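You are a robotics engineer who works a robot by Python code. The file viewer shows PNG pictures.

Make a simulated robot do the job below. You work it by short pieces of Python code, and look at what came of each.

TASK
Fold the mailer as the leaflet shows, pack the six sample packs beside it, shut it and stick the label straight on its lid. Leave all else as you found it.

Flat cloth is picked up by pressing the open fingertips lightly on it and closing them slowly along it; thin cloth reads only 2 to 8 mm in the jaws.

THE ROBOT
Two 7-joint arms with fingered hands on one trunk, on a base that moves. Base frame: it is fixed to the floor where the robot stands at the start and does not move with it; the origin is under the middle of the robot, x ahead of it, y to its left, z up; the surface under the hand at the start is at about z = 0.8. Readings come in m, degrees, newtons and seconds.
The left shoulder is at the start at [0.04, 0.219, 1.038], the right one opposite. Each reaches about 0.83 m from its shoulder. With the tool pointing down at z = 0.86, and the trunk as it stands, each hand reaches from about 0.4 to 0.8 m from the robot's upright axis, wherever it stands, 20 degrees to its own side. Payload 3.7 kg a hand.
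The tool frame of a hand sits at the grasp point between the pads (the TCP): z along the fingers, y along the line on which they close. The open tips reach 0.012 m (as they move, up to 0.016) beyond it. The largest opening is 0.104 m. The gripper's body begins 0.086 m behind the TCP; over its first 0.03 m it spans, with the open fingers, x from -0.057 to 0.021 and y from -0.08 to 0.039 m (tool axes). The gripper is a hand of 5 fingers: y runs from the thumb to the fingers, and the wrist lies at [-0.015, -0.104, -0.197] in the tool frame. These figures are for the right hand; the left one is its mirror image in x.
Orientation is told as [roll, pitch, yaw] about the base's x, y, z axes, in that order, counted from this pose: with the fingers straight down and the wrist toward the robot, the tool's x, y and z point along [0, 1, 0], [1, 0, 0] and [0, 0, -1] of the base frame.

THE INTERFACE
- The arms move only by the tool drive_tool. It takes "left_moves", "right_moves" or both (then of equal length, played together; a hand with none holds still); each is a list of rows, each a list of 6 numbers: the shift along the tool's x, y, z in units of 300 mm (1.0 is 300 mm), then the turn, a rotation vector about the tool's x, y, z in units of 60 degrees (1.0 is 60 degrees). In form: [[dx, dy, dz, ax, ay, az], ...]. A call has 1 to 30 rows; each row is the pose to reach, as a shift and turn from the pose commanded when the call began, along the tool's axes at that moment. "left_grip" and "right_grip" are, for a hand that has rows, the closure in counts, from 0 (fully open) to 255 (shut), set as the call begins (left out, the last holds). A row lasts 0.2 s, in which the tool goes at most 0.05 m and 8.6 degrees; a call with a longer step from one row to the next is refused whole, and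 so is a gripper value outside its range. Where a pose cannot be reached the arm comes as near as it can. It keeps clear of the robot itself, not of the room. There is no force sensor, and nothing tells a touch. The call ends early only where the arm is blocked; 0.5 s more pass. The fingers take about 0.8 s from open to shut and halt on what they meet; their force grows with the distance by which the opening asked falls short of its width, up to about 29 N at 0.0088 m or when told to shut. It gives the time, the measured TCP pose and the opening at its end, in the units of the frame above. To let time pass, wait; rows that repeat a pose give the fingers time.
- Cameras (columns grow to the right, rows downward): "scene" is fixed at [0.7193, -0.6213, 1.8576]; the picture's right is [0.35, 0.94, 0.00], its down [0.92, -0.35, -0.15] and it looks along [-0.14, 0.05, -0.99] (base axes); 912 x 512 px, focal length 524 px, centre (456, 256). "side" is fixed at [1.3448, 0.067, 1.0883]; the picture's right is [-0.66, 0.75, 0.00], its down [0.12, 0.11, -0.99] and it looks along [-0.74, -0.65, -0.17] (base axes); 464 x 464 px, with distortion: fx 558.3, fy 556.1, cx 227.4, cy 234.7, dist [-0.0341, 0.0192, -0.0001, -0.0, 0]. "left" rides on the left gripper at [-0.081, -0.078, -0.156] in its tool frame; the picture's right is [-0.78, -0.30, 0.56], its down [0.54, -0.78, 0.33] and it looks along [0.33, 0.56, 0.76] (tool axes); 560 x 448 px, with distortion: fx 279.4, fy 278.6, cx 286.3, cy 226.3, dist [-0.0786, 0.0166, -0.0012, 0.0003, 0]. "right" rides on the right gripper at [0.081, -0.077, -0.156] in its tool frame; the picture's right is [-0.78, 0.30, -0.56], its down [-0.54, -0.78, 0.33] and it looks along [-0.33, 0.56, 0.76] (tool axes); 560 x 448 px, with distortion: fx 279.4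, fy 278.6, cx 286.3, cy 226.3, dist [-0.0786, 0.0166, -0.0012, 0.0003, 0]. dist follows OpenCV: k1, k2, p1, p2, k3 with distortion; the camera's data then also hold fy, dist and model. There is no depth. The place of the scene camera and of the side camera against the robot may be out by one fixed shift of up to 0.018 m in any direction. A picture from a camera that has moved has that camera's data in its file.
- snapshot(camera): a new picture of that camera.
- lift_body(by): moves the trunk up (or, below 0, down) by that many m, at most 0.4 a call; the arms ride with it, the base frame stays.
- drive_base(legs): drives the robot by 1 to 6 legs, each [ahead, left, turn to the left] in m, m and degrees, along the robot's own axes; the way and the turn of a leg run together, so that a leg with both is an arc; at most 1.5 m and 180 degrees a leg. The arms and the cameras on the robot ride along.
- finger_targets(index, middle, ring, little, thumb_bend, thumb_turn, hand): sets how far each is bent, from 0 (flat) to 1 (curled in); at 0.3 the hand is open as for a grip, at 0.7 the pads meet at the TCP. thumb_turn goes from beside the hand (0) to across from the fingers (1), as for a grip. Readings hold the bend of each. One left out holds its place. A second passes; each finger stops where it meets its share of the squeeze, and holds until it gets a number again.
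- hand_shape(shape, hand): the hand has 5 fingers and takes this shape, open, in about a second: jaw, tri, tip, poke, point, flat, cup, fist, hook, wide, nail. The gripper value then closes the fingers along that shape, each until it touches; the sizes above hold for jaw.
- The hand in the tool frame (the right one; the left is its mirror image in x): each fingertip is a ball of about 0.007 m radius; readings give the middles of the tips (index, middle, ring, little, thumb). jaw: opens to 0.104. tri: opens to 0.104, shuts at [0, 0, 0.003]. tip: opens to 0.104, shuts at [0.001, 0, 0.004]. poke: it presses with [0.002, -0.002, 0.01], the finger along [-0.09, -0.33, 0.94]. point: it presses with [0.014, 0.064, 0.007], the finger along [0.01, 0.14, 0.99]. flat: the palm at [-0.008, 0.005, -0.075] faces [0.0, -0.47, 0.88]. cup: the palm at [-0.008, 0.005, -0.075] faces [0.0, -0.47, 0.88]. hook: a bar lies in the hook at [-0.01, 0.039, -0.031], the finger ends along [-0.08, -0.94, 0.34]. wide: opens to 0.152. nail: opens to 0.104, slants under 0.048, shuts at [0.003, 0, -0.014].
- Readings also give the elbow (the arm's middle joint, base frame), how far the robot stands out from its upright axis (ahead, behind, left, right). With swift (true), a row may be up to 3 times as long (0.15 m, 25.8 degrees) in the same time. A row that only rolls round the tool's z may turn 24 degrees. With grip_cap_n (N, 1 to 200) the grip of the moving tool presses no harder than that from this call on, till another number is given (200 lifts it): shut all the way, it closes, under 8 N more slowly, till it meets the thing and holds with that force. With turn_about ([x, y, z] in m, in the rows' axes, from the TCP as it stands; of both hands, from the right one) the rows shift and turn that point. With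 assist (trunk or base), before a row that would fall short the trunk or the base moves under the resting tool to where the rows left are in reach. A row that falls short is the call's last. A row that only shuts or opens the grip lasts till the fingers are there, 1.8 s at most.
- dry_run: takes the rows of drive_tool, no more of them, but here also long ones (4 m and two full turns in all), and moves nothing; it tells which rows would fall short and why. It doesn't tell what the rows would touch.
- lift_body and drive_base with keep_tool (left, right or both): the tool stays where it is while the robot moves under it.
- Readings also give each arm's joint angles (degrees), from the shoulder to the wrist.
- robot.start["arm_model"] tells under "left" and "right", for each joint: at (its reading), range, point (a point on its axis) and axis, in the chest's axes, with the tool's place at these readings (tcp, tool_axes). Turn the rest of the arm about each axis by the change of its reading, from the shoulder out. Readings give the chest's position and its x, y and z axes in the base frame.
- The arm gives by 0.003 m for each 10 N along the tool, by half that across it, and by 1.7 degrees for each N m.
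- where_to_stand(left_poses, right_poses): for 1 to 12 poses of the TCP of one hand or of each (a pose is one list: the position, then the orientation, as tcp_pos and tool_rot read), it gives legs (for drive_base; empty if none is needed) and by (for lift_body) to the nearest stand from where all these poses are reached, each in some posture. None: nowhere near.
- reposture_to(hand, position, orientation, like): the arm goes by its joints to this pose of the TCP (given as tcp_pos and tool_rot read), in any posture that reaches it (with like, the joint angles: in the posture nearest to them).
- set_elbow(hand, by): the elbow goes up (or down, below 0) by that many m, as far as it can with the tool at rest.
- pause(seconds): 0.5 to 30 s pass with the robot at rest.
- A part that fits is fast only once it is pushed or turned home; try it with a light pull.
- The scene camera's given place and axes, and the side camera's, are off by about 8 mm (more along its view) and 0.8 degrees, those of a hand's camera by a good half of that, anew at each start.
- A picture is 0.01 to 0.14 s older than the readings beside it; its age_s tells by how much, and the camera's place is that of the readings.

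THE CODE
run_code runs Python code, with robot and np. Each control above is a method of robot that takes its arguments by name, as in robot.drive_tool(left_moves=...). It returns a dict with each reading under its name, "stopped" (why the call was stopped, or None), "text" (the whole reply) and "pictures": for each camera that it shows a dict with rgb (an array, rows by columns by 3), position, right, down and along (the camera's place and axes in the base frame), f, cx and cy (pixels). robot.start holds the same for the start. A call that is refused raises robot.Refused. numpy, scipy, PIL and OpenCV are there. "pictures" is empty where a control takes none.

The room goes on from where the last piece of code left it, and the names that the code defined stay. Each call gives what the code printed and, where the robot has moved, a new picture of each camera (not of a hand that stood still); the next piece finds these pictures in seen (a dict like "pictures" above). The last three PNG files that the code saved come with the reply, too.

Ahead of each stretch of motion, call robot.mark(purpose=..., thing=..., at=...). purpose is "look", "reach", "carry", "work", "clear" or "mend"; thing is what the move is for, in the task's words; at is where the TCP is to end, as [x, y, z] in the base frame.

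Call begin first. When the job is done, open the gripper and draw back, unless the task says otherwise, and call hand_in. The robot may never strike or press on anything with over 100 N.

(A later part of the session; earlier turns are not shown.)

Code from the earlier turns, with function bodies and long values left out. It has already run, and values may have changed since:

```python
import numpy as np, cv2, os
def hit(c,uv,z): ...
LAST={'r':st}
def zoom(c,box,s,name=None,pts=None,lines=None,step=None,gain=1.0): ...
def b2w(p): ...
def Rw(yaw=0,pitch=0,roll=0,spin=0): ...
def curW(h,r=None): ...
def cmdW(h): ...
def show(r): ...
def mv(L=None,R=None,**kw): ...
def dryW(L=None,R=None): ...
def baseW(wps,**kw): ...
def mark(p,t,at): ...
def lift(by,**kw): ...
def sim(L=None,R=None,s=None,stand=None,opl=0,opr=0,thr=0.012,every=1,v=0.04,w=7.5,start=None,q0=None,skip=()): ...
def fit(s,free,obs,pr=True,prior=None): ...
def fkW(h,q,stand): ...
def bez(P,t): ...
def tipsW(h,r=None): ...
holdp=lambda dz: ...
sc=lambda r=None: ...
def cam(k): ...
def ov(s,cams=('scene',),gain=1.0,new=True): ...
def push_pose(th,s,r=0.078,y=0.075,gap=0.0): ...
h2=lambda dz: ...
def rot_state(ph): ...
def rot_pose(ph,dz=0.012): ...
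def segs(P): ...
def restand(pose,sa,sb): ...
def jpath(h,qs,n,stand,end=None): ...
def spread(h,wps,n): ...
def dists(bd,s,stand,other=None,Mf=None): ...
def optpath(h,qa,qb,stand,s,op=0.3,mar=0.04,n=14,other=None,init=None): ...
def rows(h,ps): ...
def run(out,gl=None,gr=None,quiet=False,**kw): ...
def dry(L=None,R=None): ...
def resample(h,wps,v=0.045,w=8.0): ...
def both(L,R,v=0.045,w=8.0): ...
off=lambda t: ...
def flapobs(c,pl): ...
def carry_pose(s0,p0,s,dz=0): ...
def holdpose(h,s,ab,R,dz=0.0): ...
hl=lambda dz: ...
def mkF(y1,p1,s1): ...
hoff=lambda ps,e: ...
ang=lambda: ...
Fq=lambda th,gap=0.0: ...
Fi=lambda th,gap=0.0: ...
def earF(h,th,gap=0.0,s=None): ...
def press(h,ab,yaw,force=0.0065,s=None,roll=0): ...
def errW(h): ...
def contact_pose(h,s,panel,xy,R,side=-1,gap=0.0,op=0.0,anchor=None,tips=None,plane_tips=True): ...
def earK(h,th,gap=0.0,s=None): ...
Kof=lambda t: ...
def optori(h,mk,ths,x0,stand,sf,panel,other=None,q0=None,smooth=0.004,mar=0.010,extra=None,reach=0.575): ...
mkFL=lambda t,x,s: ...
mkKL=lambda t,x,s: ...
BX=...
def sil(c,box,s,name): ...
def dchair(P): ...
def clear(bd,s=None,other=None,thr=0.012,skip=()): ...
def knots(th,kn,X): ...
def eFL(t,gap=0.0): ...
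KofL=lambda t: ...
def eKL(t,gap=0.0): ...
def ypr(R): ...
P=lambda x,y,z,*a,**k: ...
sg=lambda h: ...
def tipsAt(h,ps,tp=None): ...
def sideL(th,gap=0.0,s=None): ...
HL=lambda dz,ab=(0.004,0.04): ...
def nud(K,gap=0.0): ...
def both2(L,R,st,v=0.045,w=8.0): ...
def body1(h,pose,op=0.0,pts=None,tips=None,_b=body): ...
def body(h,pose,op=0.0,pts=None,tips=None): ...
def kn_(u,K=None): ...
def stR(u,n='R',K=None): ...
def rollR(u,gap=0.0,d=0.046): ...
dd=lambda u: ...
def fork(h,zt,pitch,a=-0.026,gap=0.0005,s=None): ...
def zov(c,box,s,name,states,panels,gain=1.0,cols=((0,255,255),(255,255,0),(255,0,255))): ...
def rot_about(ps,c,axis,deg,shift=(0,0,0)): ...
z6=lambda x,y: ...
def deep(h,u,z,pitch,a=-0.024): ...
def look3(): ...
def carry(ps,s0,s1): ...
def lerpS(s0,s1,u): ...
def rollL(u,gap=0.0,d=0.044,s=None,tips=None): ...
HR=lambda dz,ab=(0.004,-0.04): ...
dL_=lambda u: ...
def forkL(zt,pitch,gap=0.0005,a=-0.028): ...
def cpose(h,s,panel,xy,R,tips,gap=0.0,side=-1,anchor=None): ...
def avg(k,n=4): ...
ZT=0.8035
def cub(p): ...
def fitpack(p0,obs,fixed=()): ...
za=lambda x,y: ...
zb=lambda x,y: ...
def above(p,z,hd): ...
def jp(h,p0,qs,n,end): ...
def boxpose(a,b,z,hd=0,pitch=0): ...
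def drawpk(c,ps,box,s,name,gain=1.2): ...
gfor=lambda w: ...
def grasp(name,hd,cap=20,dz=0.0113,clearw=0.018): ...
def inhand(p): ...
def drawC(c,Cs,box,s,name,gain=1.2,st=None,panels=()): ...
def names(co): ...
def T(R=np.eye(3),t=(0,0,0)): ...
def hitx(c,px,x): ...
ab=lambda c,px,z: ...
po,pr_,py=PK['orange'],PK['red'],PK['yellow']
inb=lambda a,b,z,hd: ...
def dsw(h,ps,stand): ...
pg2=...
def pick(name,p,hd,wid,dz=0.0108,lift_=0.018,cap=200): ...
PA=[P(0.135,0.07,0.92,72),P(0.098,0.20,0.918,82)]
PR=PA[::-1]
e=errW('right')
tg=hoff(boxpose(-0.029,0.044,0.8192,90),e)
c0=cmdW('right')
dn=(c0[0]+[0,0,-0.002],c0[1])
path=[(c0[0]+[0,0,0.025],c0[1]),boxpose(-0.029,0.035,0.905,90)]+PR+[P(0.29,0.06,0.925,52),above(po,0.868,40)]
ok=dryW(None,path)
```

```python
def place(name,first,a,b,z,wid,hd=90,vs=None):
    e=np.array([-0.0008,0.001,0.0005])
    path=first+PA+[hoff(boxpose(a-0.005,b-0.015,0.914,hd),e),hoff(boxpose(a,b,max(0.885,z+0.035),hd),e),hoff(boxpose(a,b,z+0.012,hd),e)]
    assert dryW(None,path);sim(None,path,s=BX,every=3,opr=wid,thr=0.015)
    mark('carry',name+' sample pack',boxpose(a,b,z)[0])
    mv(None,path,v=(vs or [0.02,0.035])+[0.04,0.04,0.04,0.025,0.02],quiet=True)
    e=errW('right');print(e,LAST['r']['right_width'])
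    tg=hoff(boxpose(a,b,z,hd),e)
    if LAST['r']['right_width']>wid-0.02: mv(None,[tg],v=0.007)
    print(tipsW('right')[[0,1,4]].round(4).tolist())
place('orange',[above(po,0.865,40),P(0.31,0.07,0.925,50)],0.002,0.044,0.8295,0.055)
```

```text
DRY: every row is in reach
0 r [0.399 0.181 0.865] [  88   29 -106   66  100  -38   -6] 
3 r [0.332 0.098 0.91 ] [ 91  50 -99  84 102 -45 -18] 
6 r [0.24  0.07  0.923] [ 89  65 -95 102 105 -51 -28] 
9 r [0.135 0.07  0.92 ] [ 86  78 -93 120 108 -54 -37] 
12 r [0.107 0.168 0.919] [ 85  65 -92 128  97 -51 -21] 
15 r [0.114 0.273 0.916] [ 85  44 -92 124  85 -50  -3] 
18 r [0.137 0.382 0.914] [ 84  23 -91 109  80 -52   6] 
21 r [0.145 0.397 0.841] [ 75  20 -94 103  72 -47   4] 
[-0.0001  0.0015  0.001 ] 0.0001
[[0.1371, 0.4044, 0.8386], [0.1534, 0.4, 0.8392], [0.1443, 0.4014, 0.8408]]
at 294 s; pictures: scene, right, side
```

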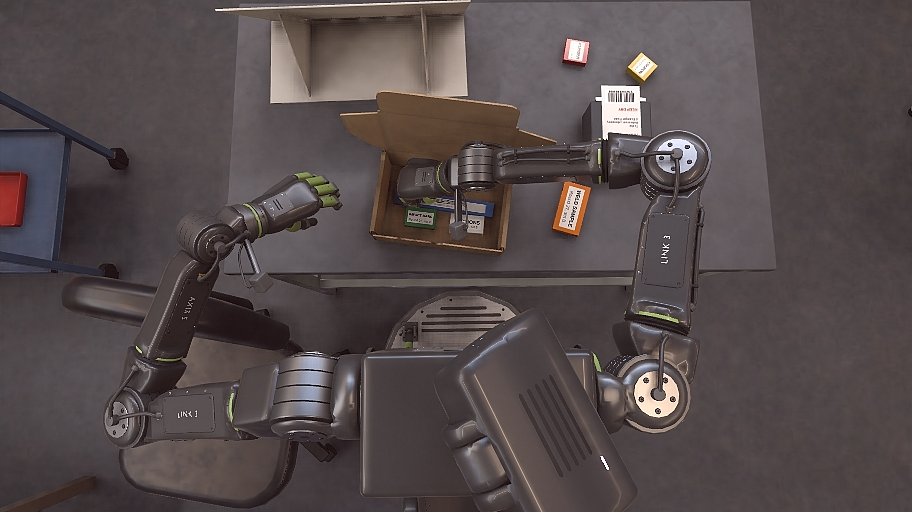

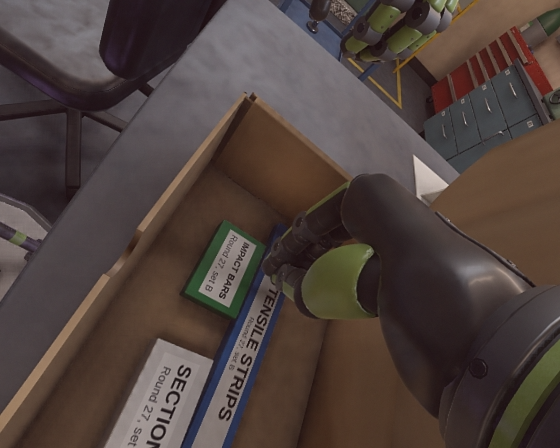

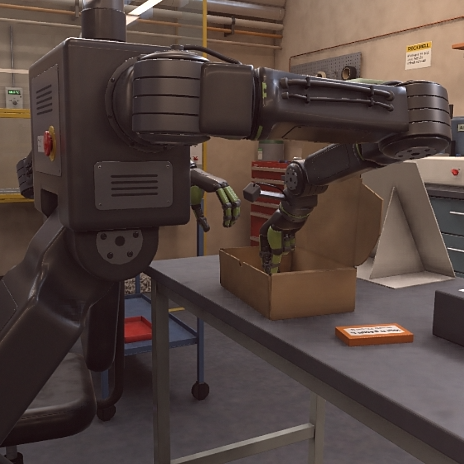

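```python
cs=cam('scene');cd=cam('side')
zoom(cs,(535,170,605,245),12,'a.png',gain=1.2,step=10);zoom(cd,(325,310,425,355),10,'b.png',gain=1.2,step=10)
print(b2w(hit(cs,(572,208),ZT+0.0125)))
```

```text
[0.1297 0.0904 0.816 ]
at 294 s; pictures: a.png, b.png
```

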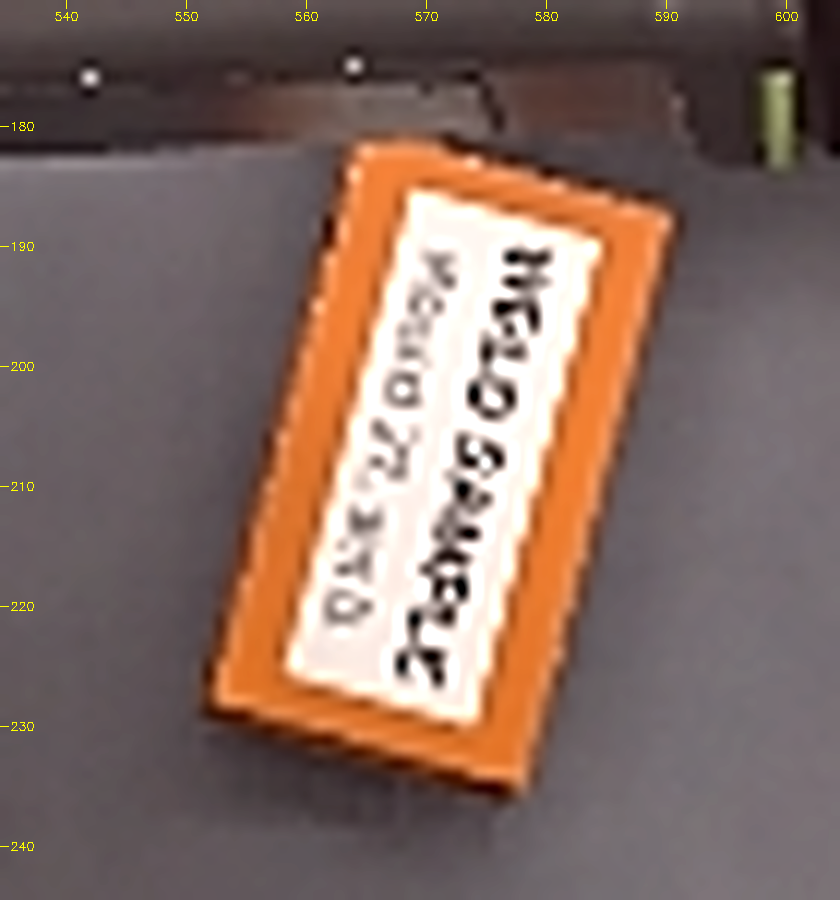

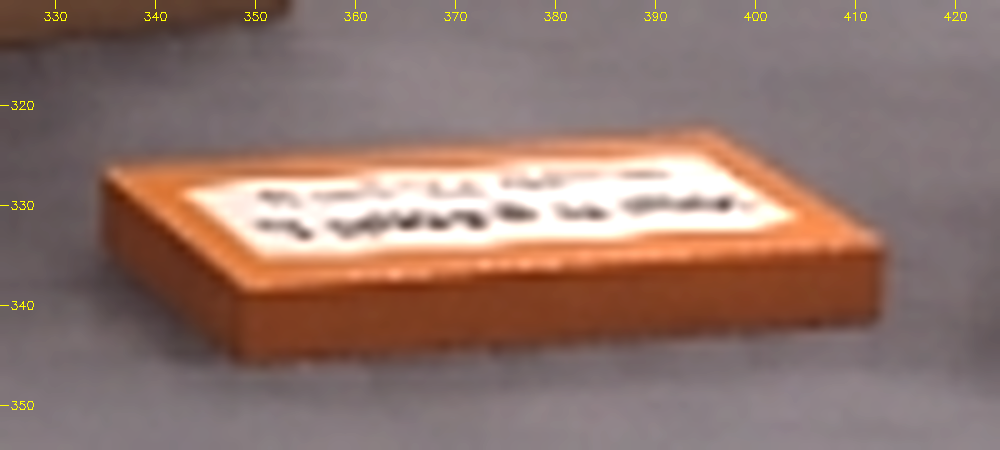

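```python
po2=fitpack([0.13,0.09,-15,0.1057,0.055,0.0125],[(cs,'t',(591,187)),(cs,'t',(578.5,234.5)),(cs,'t',(552,228)),(cd,'t',(335,326.5)),(cd,'t',(348,338.5)),(cd,'t',(413,334)),(cd,'t',(395.5,322.7)),(cd,'b',(348,346)),(cd,'b',(412.5,341.7)),(cd,'b',(335,334))])
hd=po2[2]+90
c0=cmdW('right')
path=[boxpose(0.0,0.035,0.905,90),P(0.098,0.20,0.912,80),P(0.115,0.11,0.90,hd),above(po2,0.862,hd)]
assert dryW(None,path);sim(None,path+[above(po2,0.80,hd)],s=BX,every=2,opr=0.10,thr=0.03)
```

```text
[  0.1302   0.0914 -17.2583   0.1046   0.0549   0.0121] [0.8 1.1 0.1 0.1 0.9 0.1 0.4 0.5 0.3 0.4]
DRY: every row is in reach
0 r [0.142 0.393 0.873] [  90   19 -105  105   82  -39    7] lid/wrist:29 tuck/wrist:25
2 r [0.132 0.351 0.906] [  93   28 -102  113   84  -42    6] 
4 r [0.115 0.276 0.909] [  92   43 -101  123   86  -44    0] rR/tip:28 iR/tip:28
6 r [0.098 0.2   0.912] [  91   60 -100  129   92  -46  -13] eFR/tip:27 sR/tip:20 rR/tip:20 iR/tip:24
8 r [0.109 0.14  0.904] [ 88  70 -98 128  97 -47 -23] dR/fing:28
10 r [0.123 0.101 0.881] [ 83  74 -97 123 100 -46 -32] 
12 r [0.13  0.091 0.831] [ 76  73 -98 118  99 -41 -38] table/tip:15
13 r [0.13  0.091 0.8  ] [ 71  71 -98 115  97 -37 -40] table/tip:-7 table/fing:5 apron/tip:18
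at 294 s; pictures: scene, side
```

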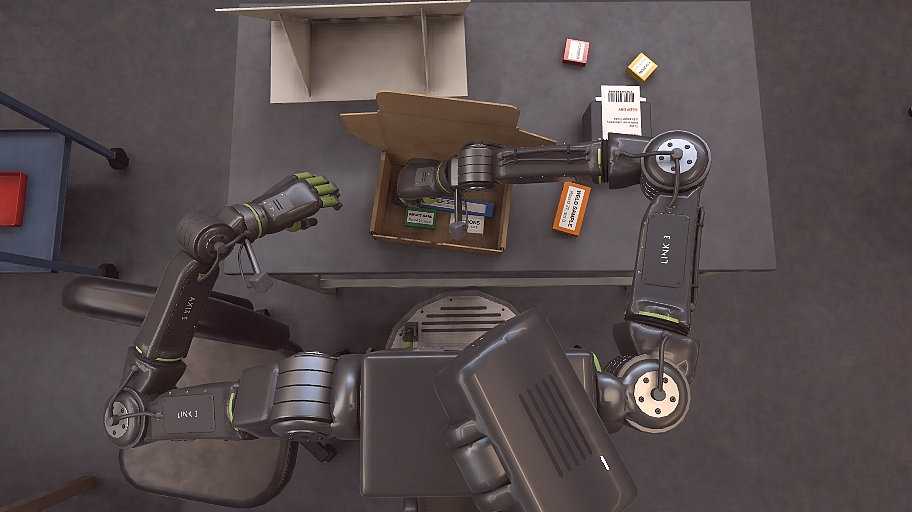

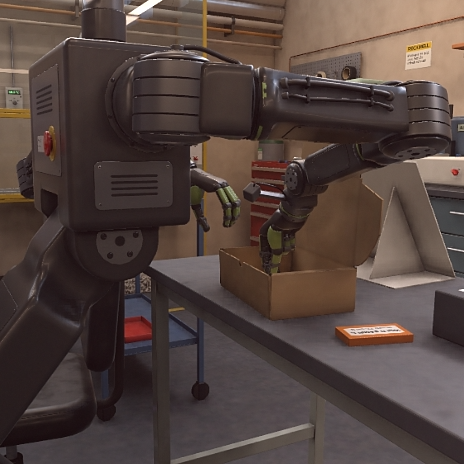

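```python
mark('mend','orange sample pack',[po2[0],po2[1],0.8])
mv(None,path,v=0.04,gr=gfor(0.05),grip_cap_n=10,quiet=True)
show(robot.hand_shape(shape='nail',hand='right'))
g1=hoff(above(po2,0.826,hd),errW('right'))
mv(None,[g1],v=0.012,gr=gfor(0.063))
print(LAST['r']['right_fingertips'],tipsW('right')[[0,4]].round(4).tolist())
drawpk(cam('side'),[po2],(310,250,440,360),8,'c.png')
drawpk(cam('right'),[po2],(160,170,380,390),5,'a.png')
```

```text
t 298.6 stopped None stand [-0.241  0.307  0.3    1.148]
  l [0.1021 0.572  0.9181] err mm [-1.1  0.7 -1. ] deg 0.1 w 0.0392 q [-23  64  24 129 -83  59 146] elb [-0.23  0.81  1.02] bend [0.55, 0.55, 0.55, 0.55, 0.55, 1.0]
  r [0.1288 0.0924 0.864 ] err mm [-1.4  1.   2. ] deg 0.3 w 0.0975 q [  90   72 -108  120  102  -42  -35] elb [-0.09 -0.21  1.14] bend [0.3, 0.91, 0.95, 0.96, 0.35, 0.98]
t 300.0 stopped None stand [-0.24   0.307  0.3    1.144]
  l [0.1022 0.572  0.9183] err mm [-1.   0.7 -0.8] deg 0.1 w 0.0392 q [-23  64  25 129 -82  59 147] elb [-0.23  0.81  1.02] bend [0.55, 0.55, 0.55, 0.55, 0.55, 1.0]
  r [0.1318 0.093  0.8241] err mm [0.2 2.7 0.1] deg 0.3 w 0.0642 q [  89   70 -114  117  101  -36  -38] elb [-0.08 -0.2   1.13] bend [0.52, 0.94, 0.96, 0.97, 0.45, 1.0]
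[[0.0012, 0.0329, -0.0011], [-0.0092, -0.0038, -0.0488], [-0.0246, -0.0073, -0.0571], [-0.0364, -0.0076, -0.063], [0.0001, -0.0332, -0.0038]] [[0.1403, 0.1249, 0.8251], [0.1219, 0.0614, 0.828]]
at 300 s; pictures: scene, right, side, c.png, a.png
```

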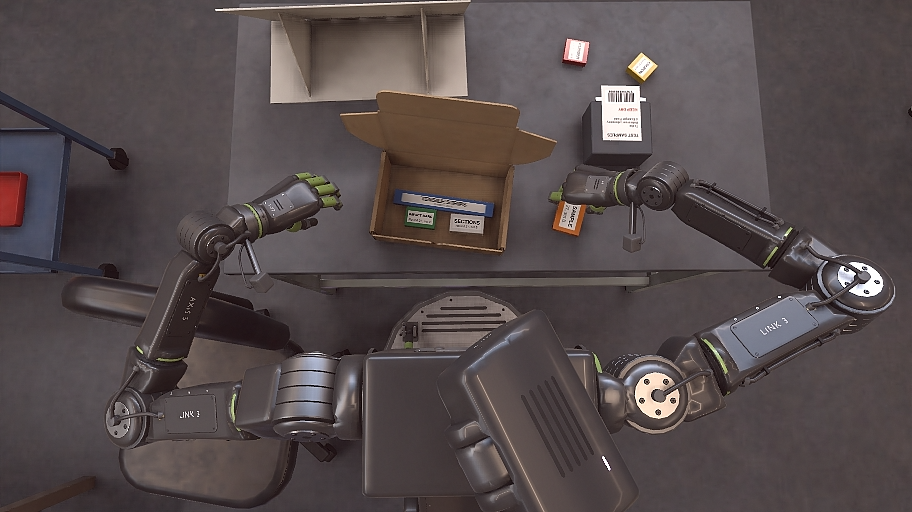

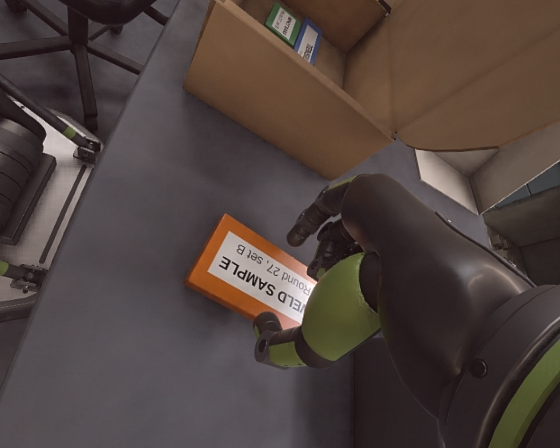

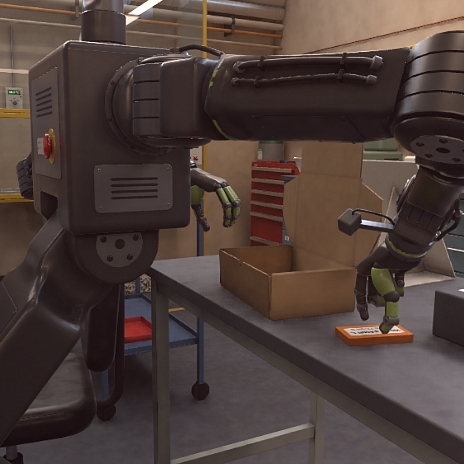

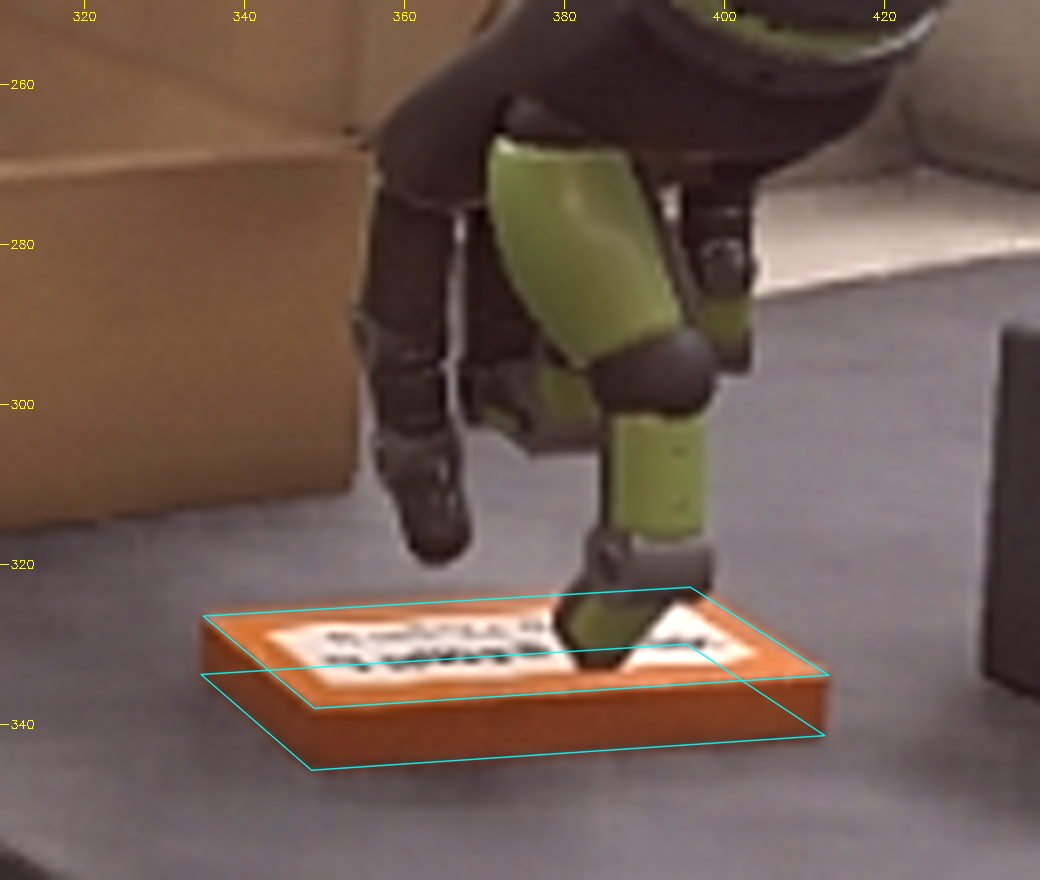

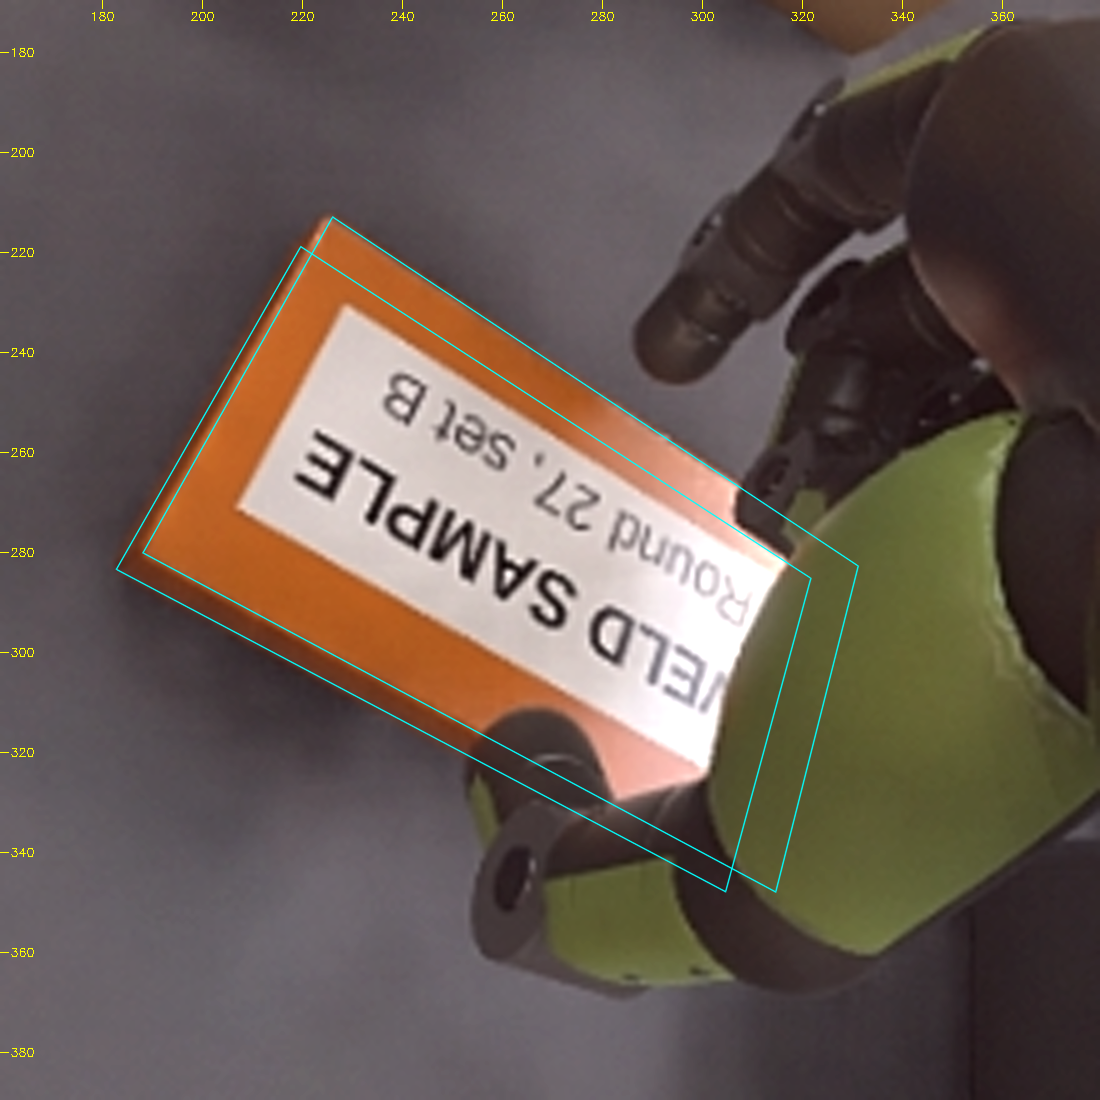

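```python
g1=hoff(above(po2,0.8225,hd),errW('right'))
mv(None,[g1],v=0.012,gr=gfor(0.072),quiet=True)
print(LAST['r']['right_width'],LAST['r']['right_bend'],LAST['r']['right_fingertips'],tipsW('right')[[0,4]].round(4).tolist())
```

```text
0.0744 [0.41, 0.93, 0.95, 0.96, 0.41, 1.0] [[0.0003, 0.0426, 0.0052], [-0.009, -0.0041, -0.047], [-0.0252, -0.0076, -0.0546], [-0.0369, -0.0077, -0.0615], [0.0004, -0.0443, 0.0032]] [[0.1425, 0.1318, 0.8197], [0.1168, 0.0487, 0.822]]
at 301 s; pictures: scene, right, side
```

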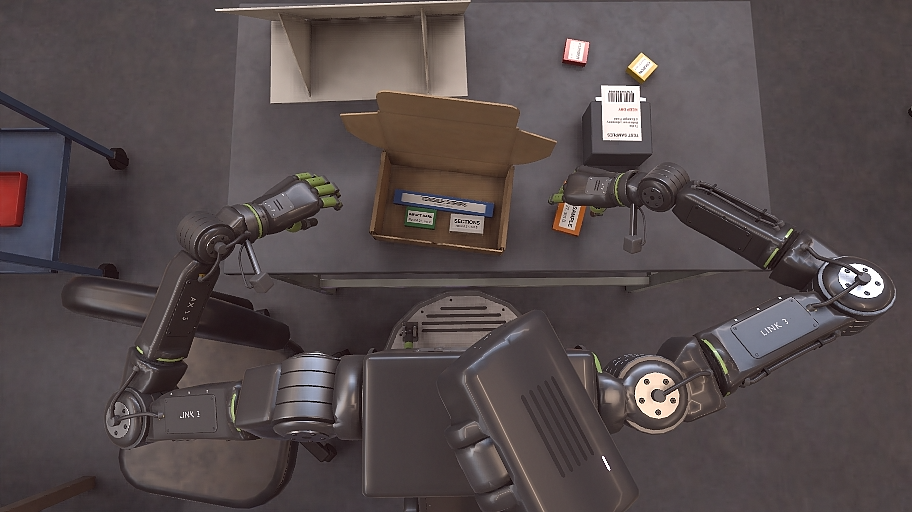

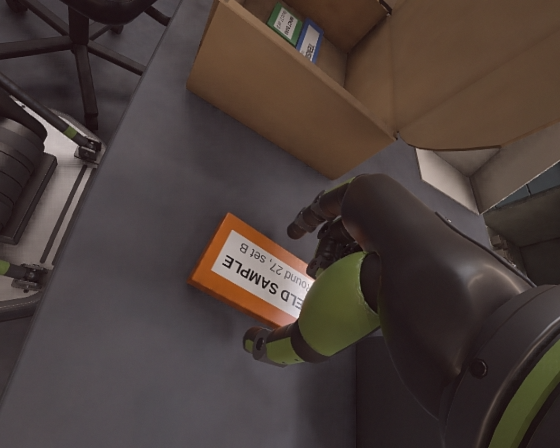

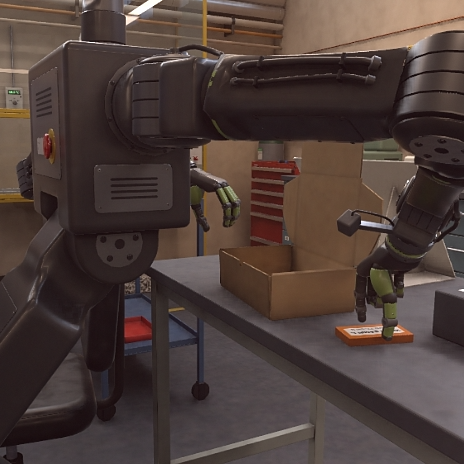

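```python
e=errW('right');print(e)
g2=hoff((np.array([po2[0],po2[1]+0.0003,0.8125]),Rw(yaw=hd,pitch=2)),e)
mv(None,[g2],v=0.005,gr=gfor(0.068),quiet=True)
tp=tipsW('right')[[0,4]];print(LAST['r']['right_width'],tp.round(4).tolist(),errW('right'))
dz=tp[:,2].mean()-0.8082
g2=(g2[0]-[0,0,dz],g2[1])
mv(None,[g2],v=0.004,quiet=True);print(tipsW('right')[[0,4]].round(4).tolist(),errW('right'))
mv(None,[g2],gr=255,grip_cap_n=10,quiet=True);print(LAST['r']['right_width'],tipsW('right')[[0,4]].round(4).tolist(),errW('right'))
mv(None,[(g2[0]+[0,0,0.02],g2[1])],v=0.006);print(tipsW('right')[[0,4]].round(4).tolist(),LAST['r']['right_fingertips'])
drawpk(cam('side'),[np.r_[po2,ZT+0.019]],(310,250,440,360),8,'c.png')
drawpk(cam('right'),[np.r_[po2,ZT+0.019]],(160,170,380,390),5,'a.png')
```

```text
[0.0002 0.0022 0.0026]
0.069 [[0.1427, 0.1303, 0.8108], [0.1182, 0.0538, 0.81]] [0.0005 0.0026 0.0011]
[[0.143, 0.1315, 0.8105], [0.1197, 0.0515, 0.8095]] [0.0004 0.003  0.003 ]
0.0001 [[0.1278, 0.0973, 0.8225], [0.1259, 0.0852, 0.8223]] [-0.0004  0.0026  0.0014]
t 308.0 stopped None stand [-0.24   0.307  0.3    1.144]
  l [0.102  0.572  0.9181] err mm [-1.2  0.7 -1. ] deg 0.1 w 0.0392 q [-23  64  25 129 -82  59 147] elb [-0.23  0.81  1.02] bend [0.55, 0.55, 0.55, 0.55, 0.55, 1.0]
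  r [0.129  0.0925 0.8287] err mm [-1.1  3.1  1. ] deg 0.3 w 0.0001 q [  87   72 -112  118  104  -36  -42] elb [-0.09 -0.21  1.13] bend [0.77, 1.0, 1.0, 1.0, 0.51, 1.0]
[[0.1257, 0.0958, 0.8425], [0.1253, 0.0852, 0.8436]] [[0.0042, 0.0026, -0.0137], [-0.0079, -0.0029, -0.0564], [-0.0249, -0.0056, -0.0632], [-0.0357, -0.0076, -0.0701], [0.0014, -0.0076, -0.0152]]
at 308 s; pictures: scene, right, side, c.png, a.png
```

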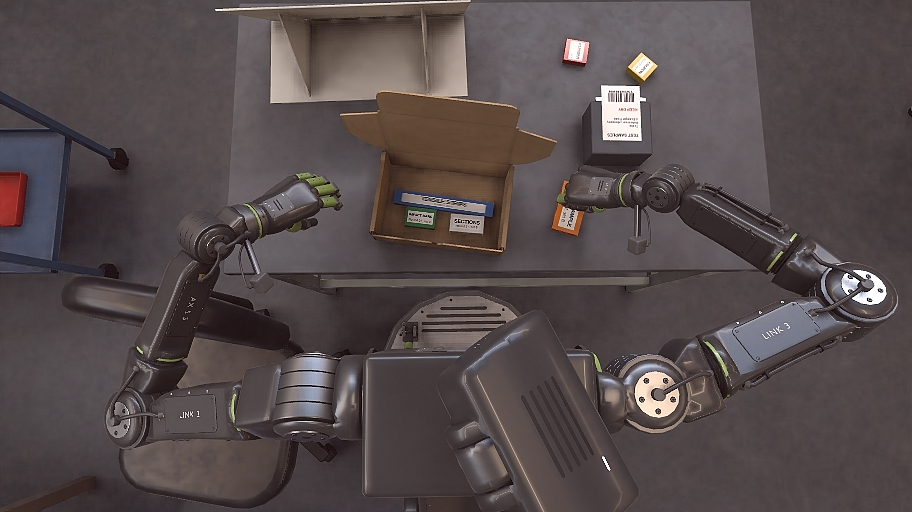

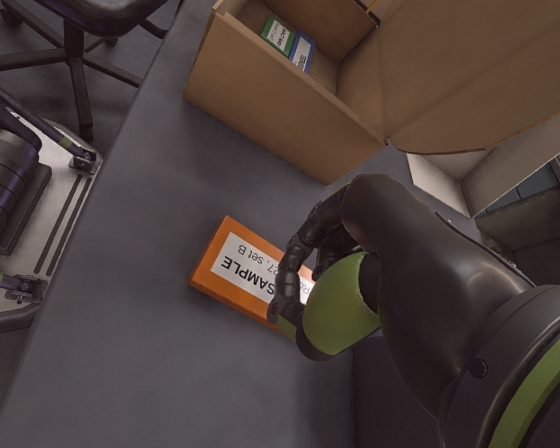

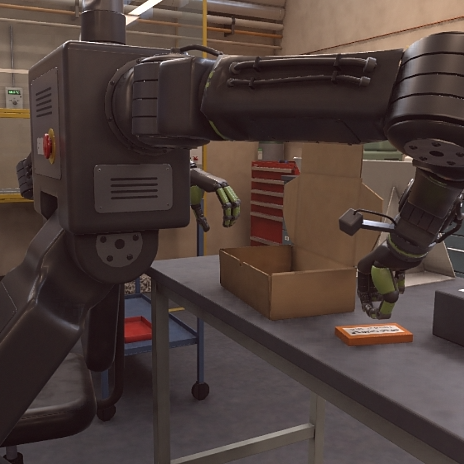

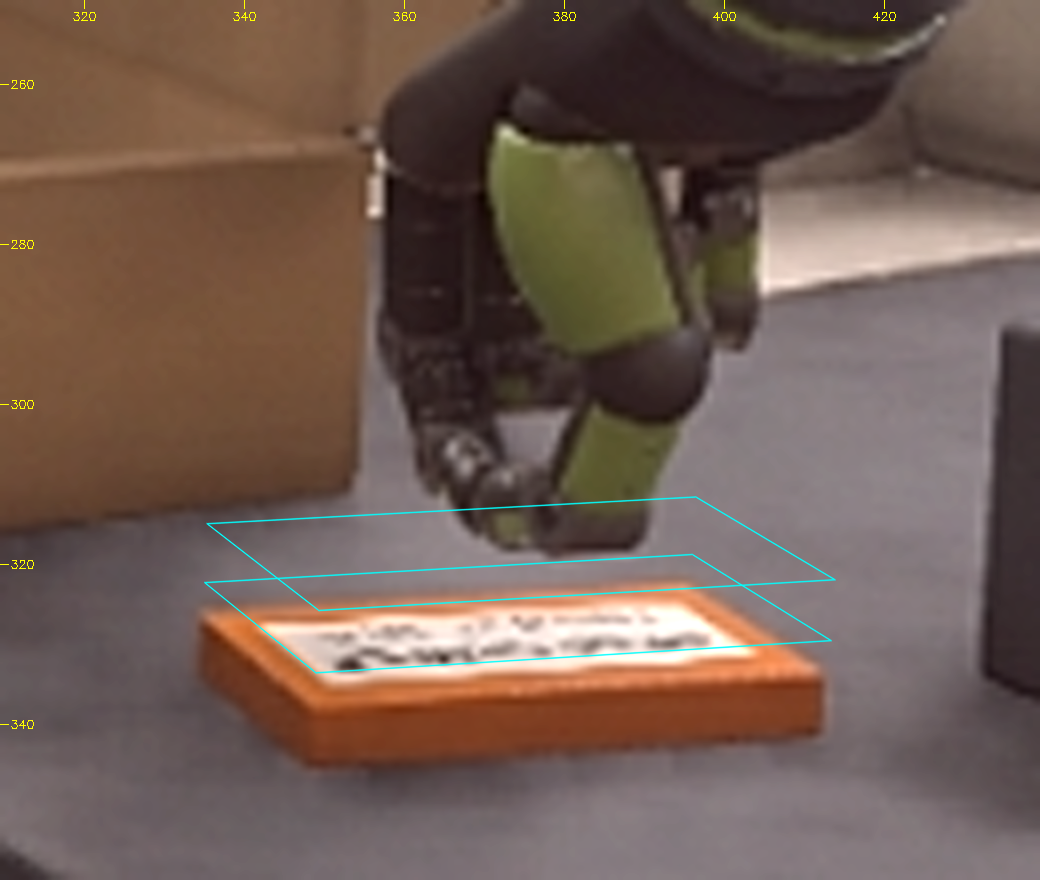

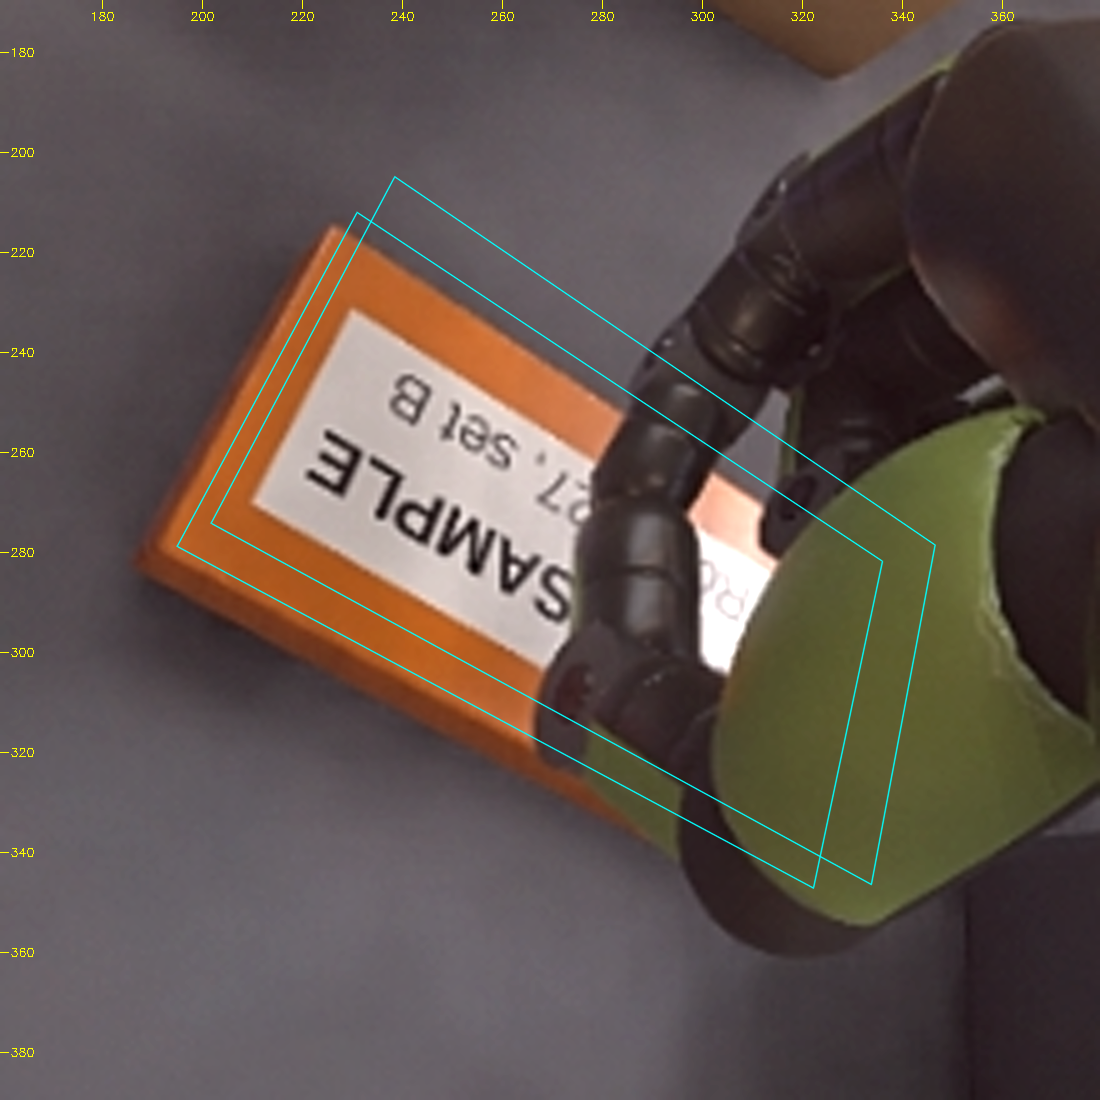

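```python
c0=cmdW('right')
mark('mend','orange sample pack',[po2[0],po2[1],0.815])
mv(None,[(c0[0]+[0,0,0.012],Rw(yaw=hd))],v=0.012,quiet=True)
show(robot.hand_shape(shape='tri',hand='right'))
cd=cam('side');cr=cam('right')
drawpk(cd,[po2],(310,250,440,360),8,'c.png');drawpk(cr,[po2],(160,170,380,390),5,'a.png')
```

```text
t 309.6 stopped None stand [-0.24   0.307  0.3    1.144]
  l [0.1021 0.572  0.9181] err mm [-1.1  0.7 -1. ] deg 0.1 w 0.0392 q [-23  64  25 129 -82  59 147] elb [-0.23  0.81  1.02] bend [0.55, 0.55, 0.55, 0.55, 0.55, 1.0]
  r [0.1284 0.0912 0.8405] err mm [-1.6  1.8  0.8] deg 0.2 w 0.0894 q [  90   72 -111  119  102  -39  -37] elb [-0.08 -0.21  1.13] bend [0.34, 0.37, 0.96, 0.97, 0.36, 0.98]
at 310 s; pictures: scene, right, side, c.png, a.png
```

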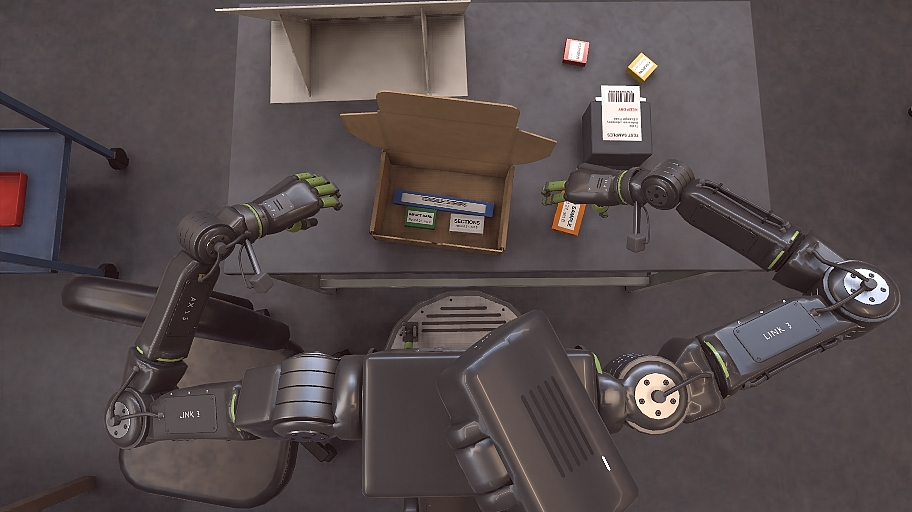

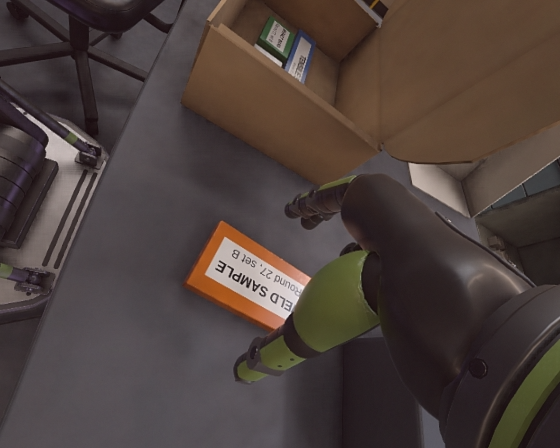

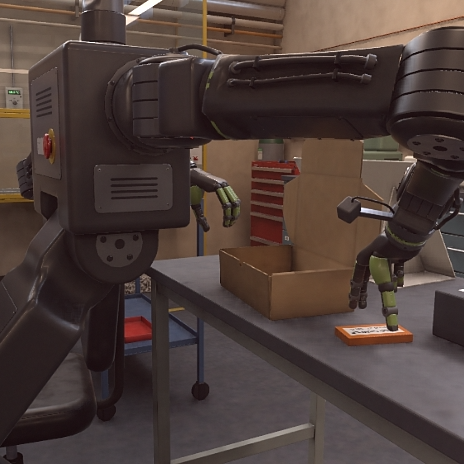

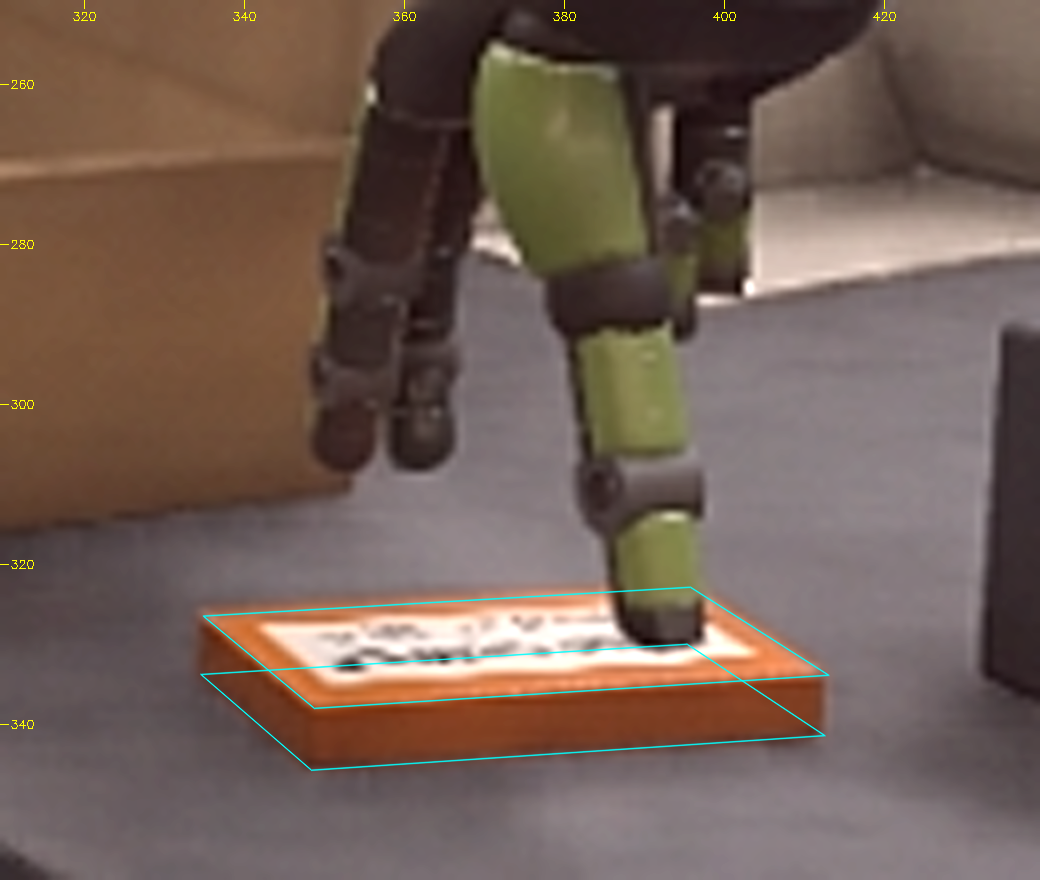

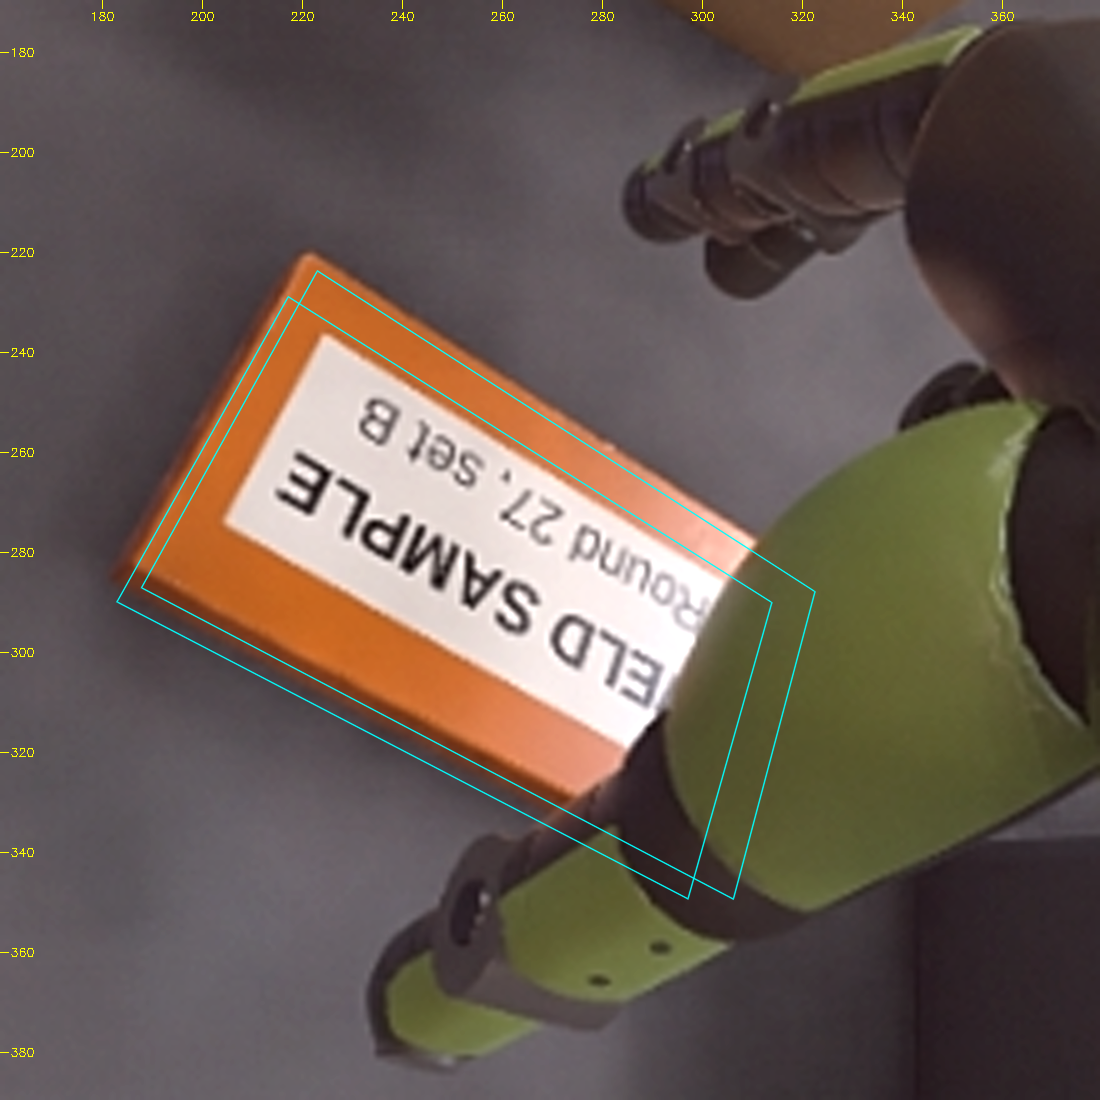

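```python
po2[:2]+=[0.0003,0.003]
g1=hoff(above(po2,0.821,hd),errW('right'))
mv(None,[g1],v=0.01,gr=gfor(0.069),quiet=True)
tp=tipsW('right')[[0,1,4]];print(LAST['r']['right_width'],tp.round(4).tolist(),errW('right'))
g2=hoff(above(po2,0.821,hd),errW('right'));g2=(np.r_[g2[0][:2],g1[0][2]-(tp[:2,2].mean()-0.8106)],g2[1])
mv(None,[g2],v=0.005,quiet=True);print(tipsW('right')[[0,1,4]].round(4).tolist(),errW('right'))
mv(None,[g2],gr=255,grip_cap_n=10,quiet=True);print(LAST['r']['right_width'],tipsW('right')[[0,1,4]].round(4).tolist(),errW('right'),curW('right')[0])
z0=curW('right')[0][2]
if LAST['r']['right_width']>0.035:
    mv(None,[(g2[0]+[0,0,0.015],g2[1])],v=0.005);print(tipsW('right')[[0,1,4]].round(4).tolist(),LAST['r']['right_fingertips'])
    dzl=curW('right')[0][2]-z0
    drawpk(cam('side'),[np.r_[po2,ZT+dzl]],(310,280,440,360),8,'c.png')
    drawpk(cam('right'),[np.r_[po2,ZT+dzl]],(160,170,380,390),5,'a.png')
```

```text
0.0708 [[0.1344, 0.1391, 0.8184], [0.1524, 0.1357, 0.8175], [0.1183, 0.0561, 0.8183]] [-0.0013  0.0036  0.0012]
[[0.1337, 0.1356, 0.8109], [0.1513, 0.1296, 0.8112], [0.1175, 0.053, 0.8115]] [-0.0018  0.0023  0.0019]
0.0487 [[0.1321, 0.1245, 0.8103], [0.1472, 0.1197, 0.8106], [0.121, 0.0603, 0.8116]] [-0.0011  0.002   0.0014] [0.1307 0.0928 0.8142]
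t 314.3 stopped None stand [-0.241  0.307  0.3    1.145]
  l [0.1023 0.5719 0.918 ] err mm [-0.9  0.6 -1.1] deg 0.0 w 0.0392 q [-23  64  25 129 -82  59 147] elb [-0.23  0.81  1.02] bend [0.55, 0.55, 0.55, 0.55, 0.55, 1.0]
  r [0.1324 0.0928 0.8295] err mm [0.6 2.  1.7] deg 0.1 w 0.048 q [  88   70 -112  117  101  -37  -38] elb [-0.07 -0.2   1.14] bend [0.51, 0.51, 1.0, 1.0, 0.52, 1.0]
[[0.1334, 0.1251, 0.8255], [0.149, 0.1197, 0.8259], [0.1226, 0.0603, 0.8269]] [[0.0087, 0.0312, 0.004], [-0.0078, 0.0306, 0.0036], [-0.0249, -0.0036, -0.0653], [-0.037, -0.0062, -0.0704], [-0.0003, -0.0339, 0.0026]]
at 314 s; pictures: scene, right, side, c.png, a.png
```

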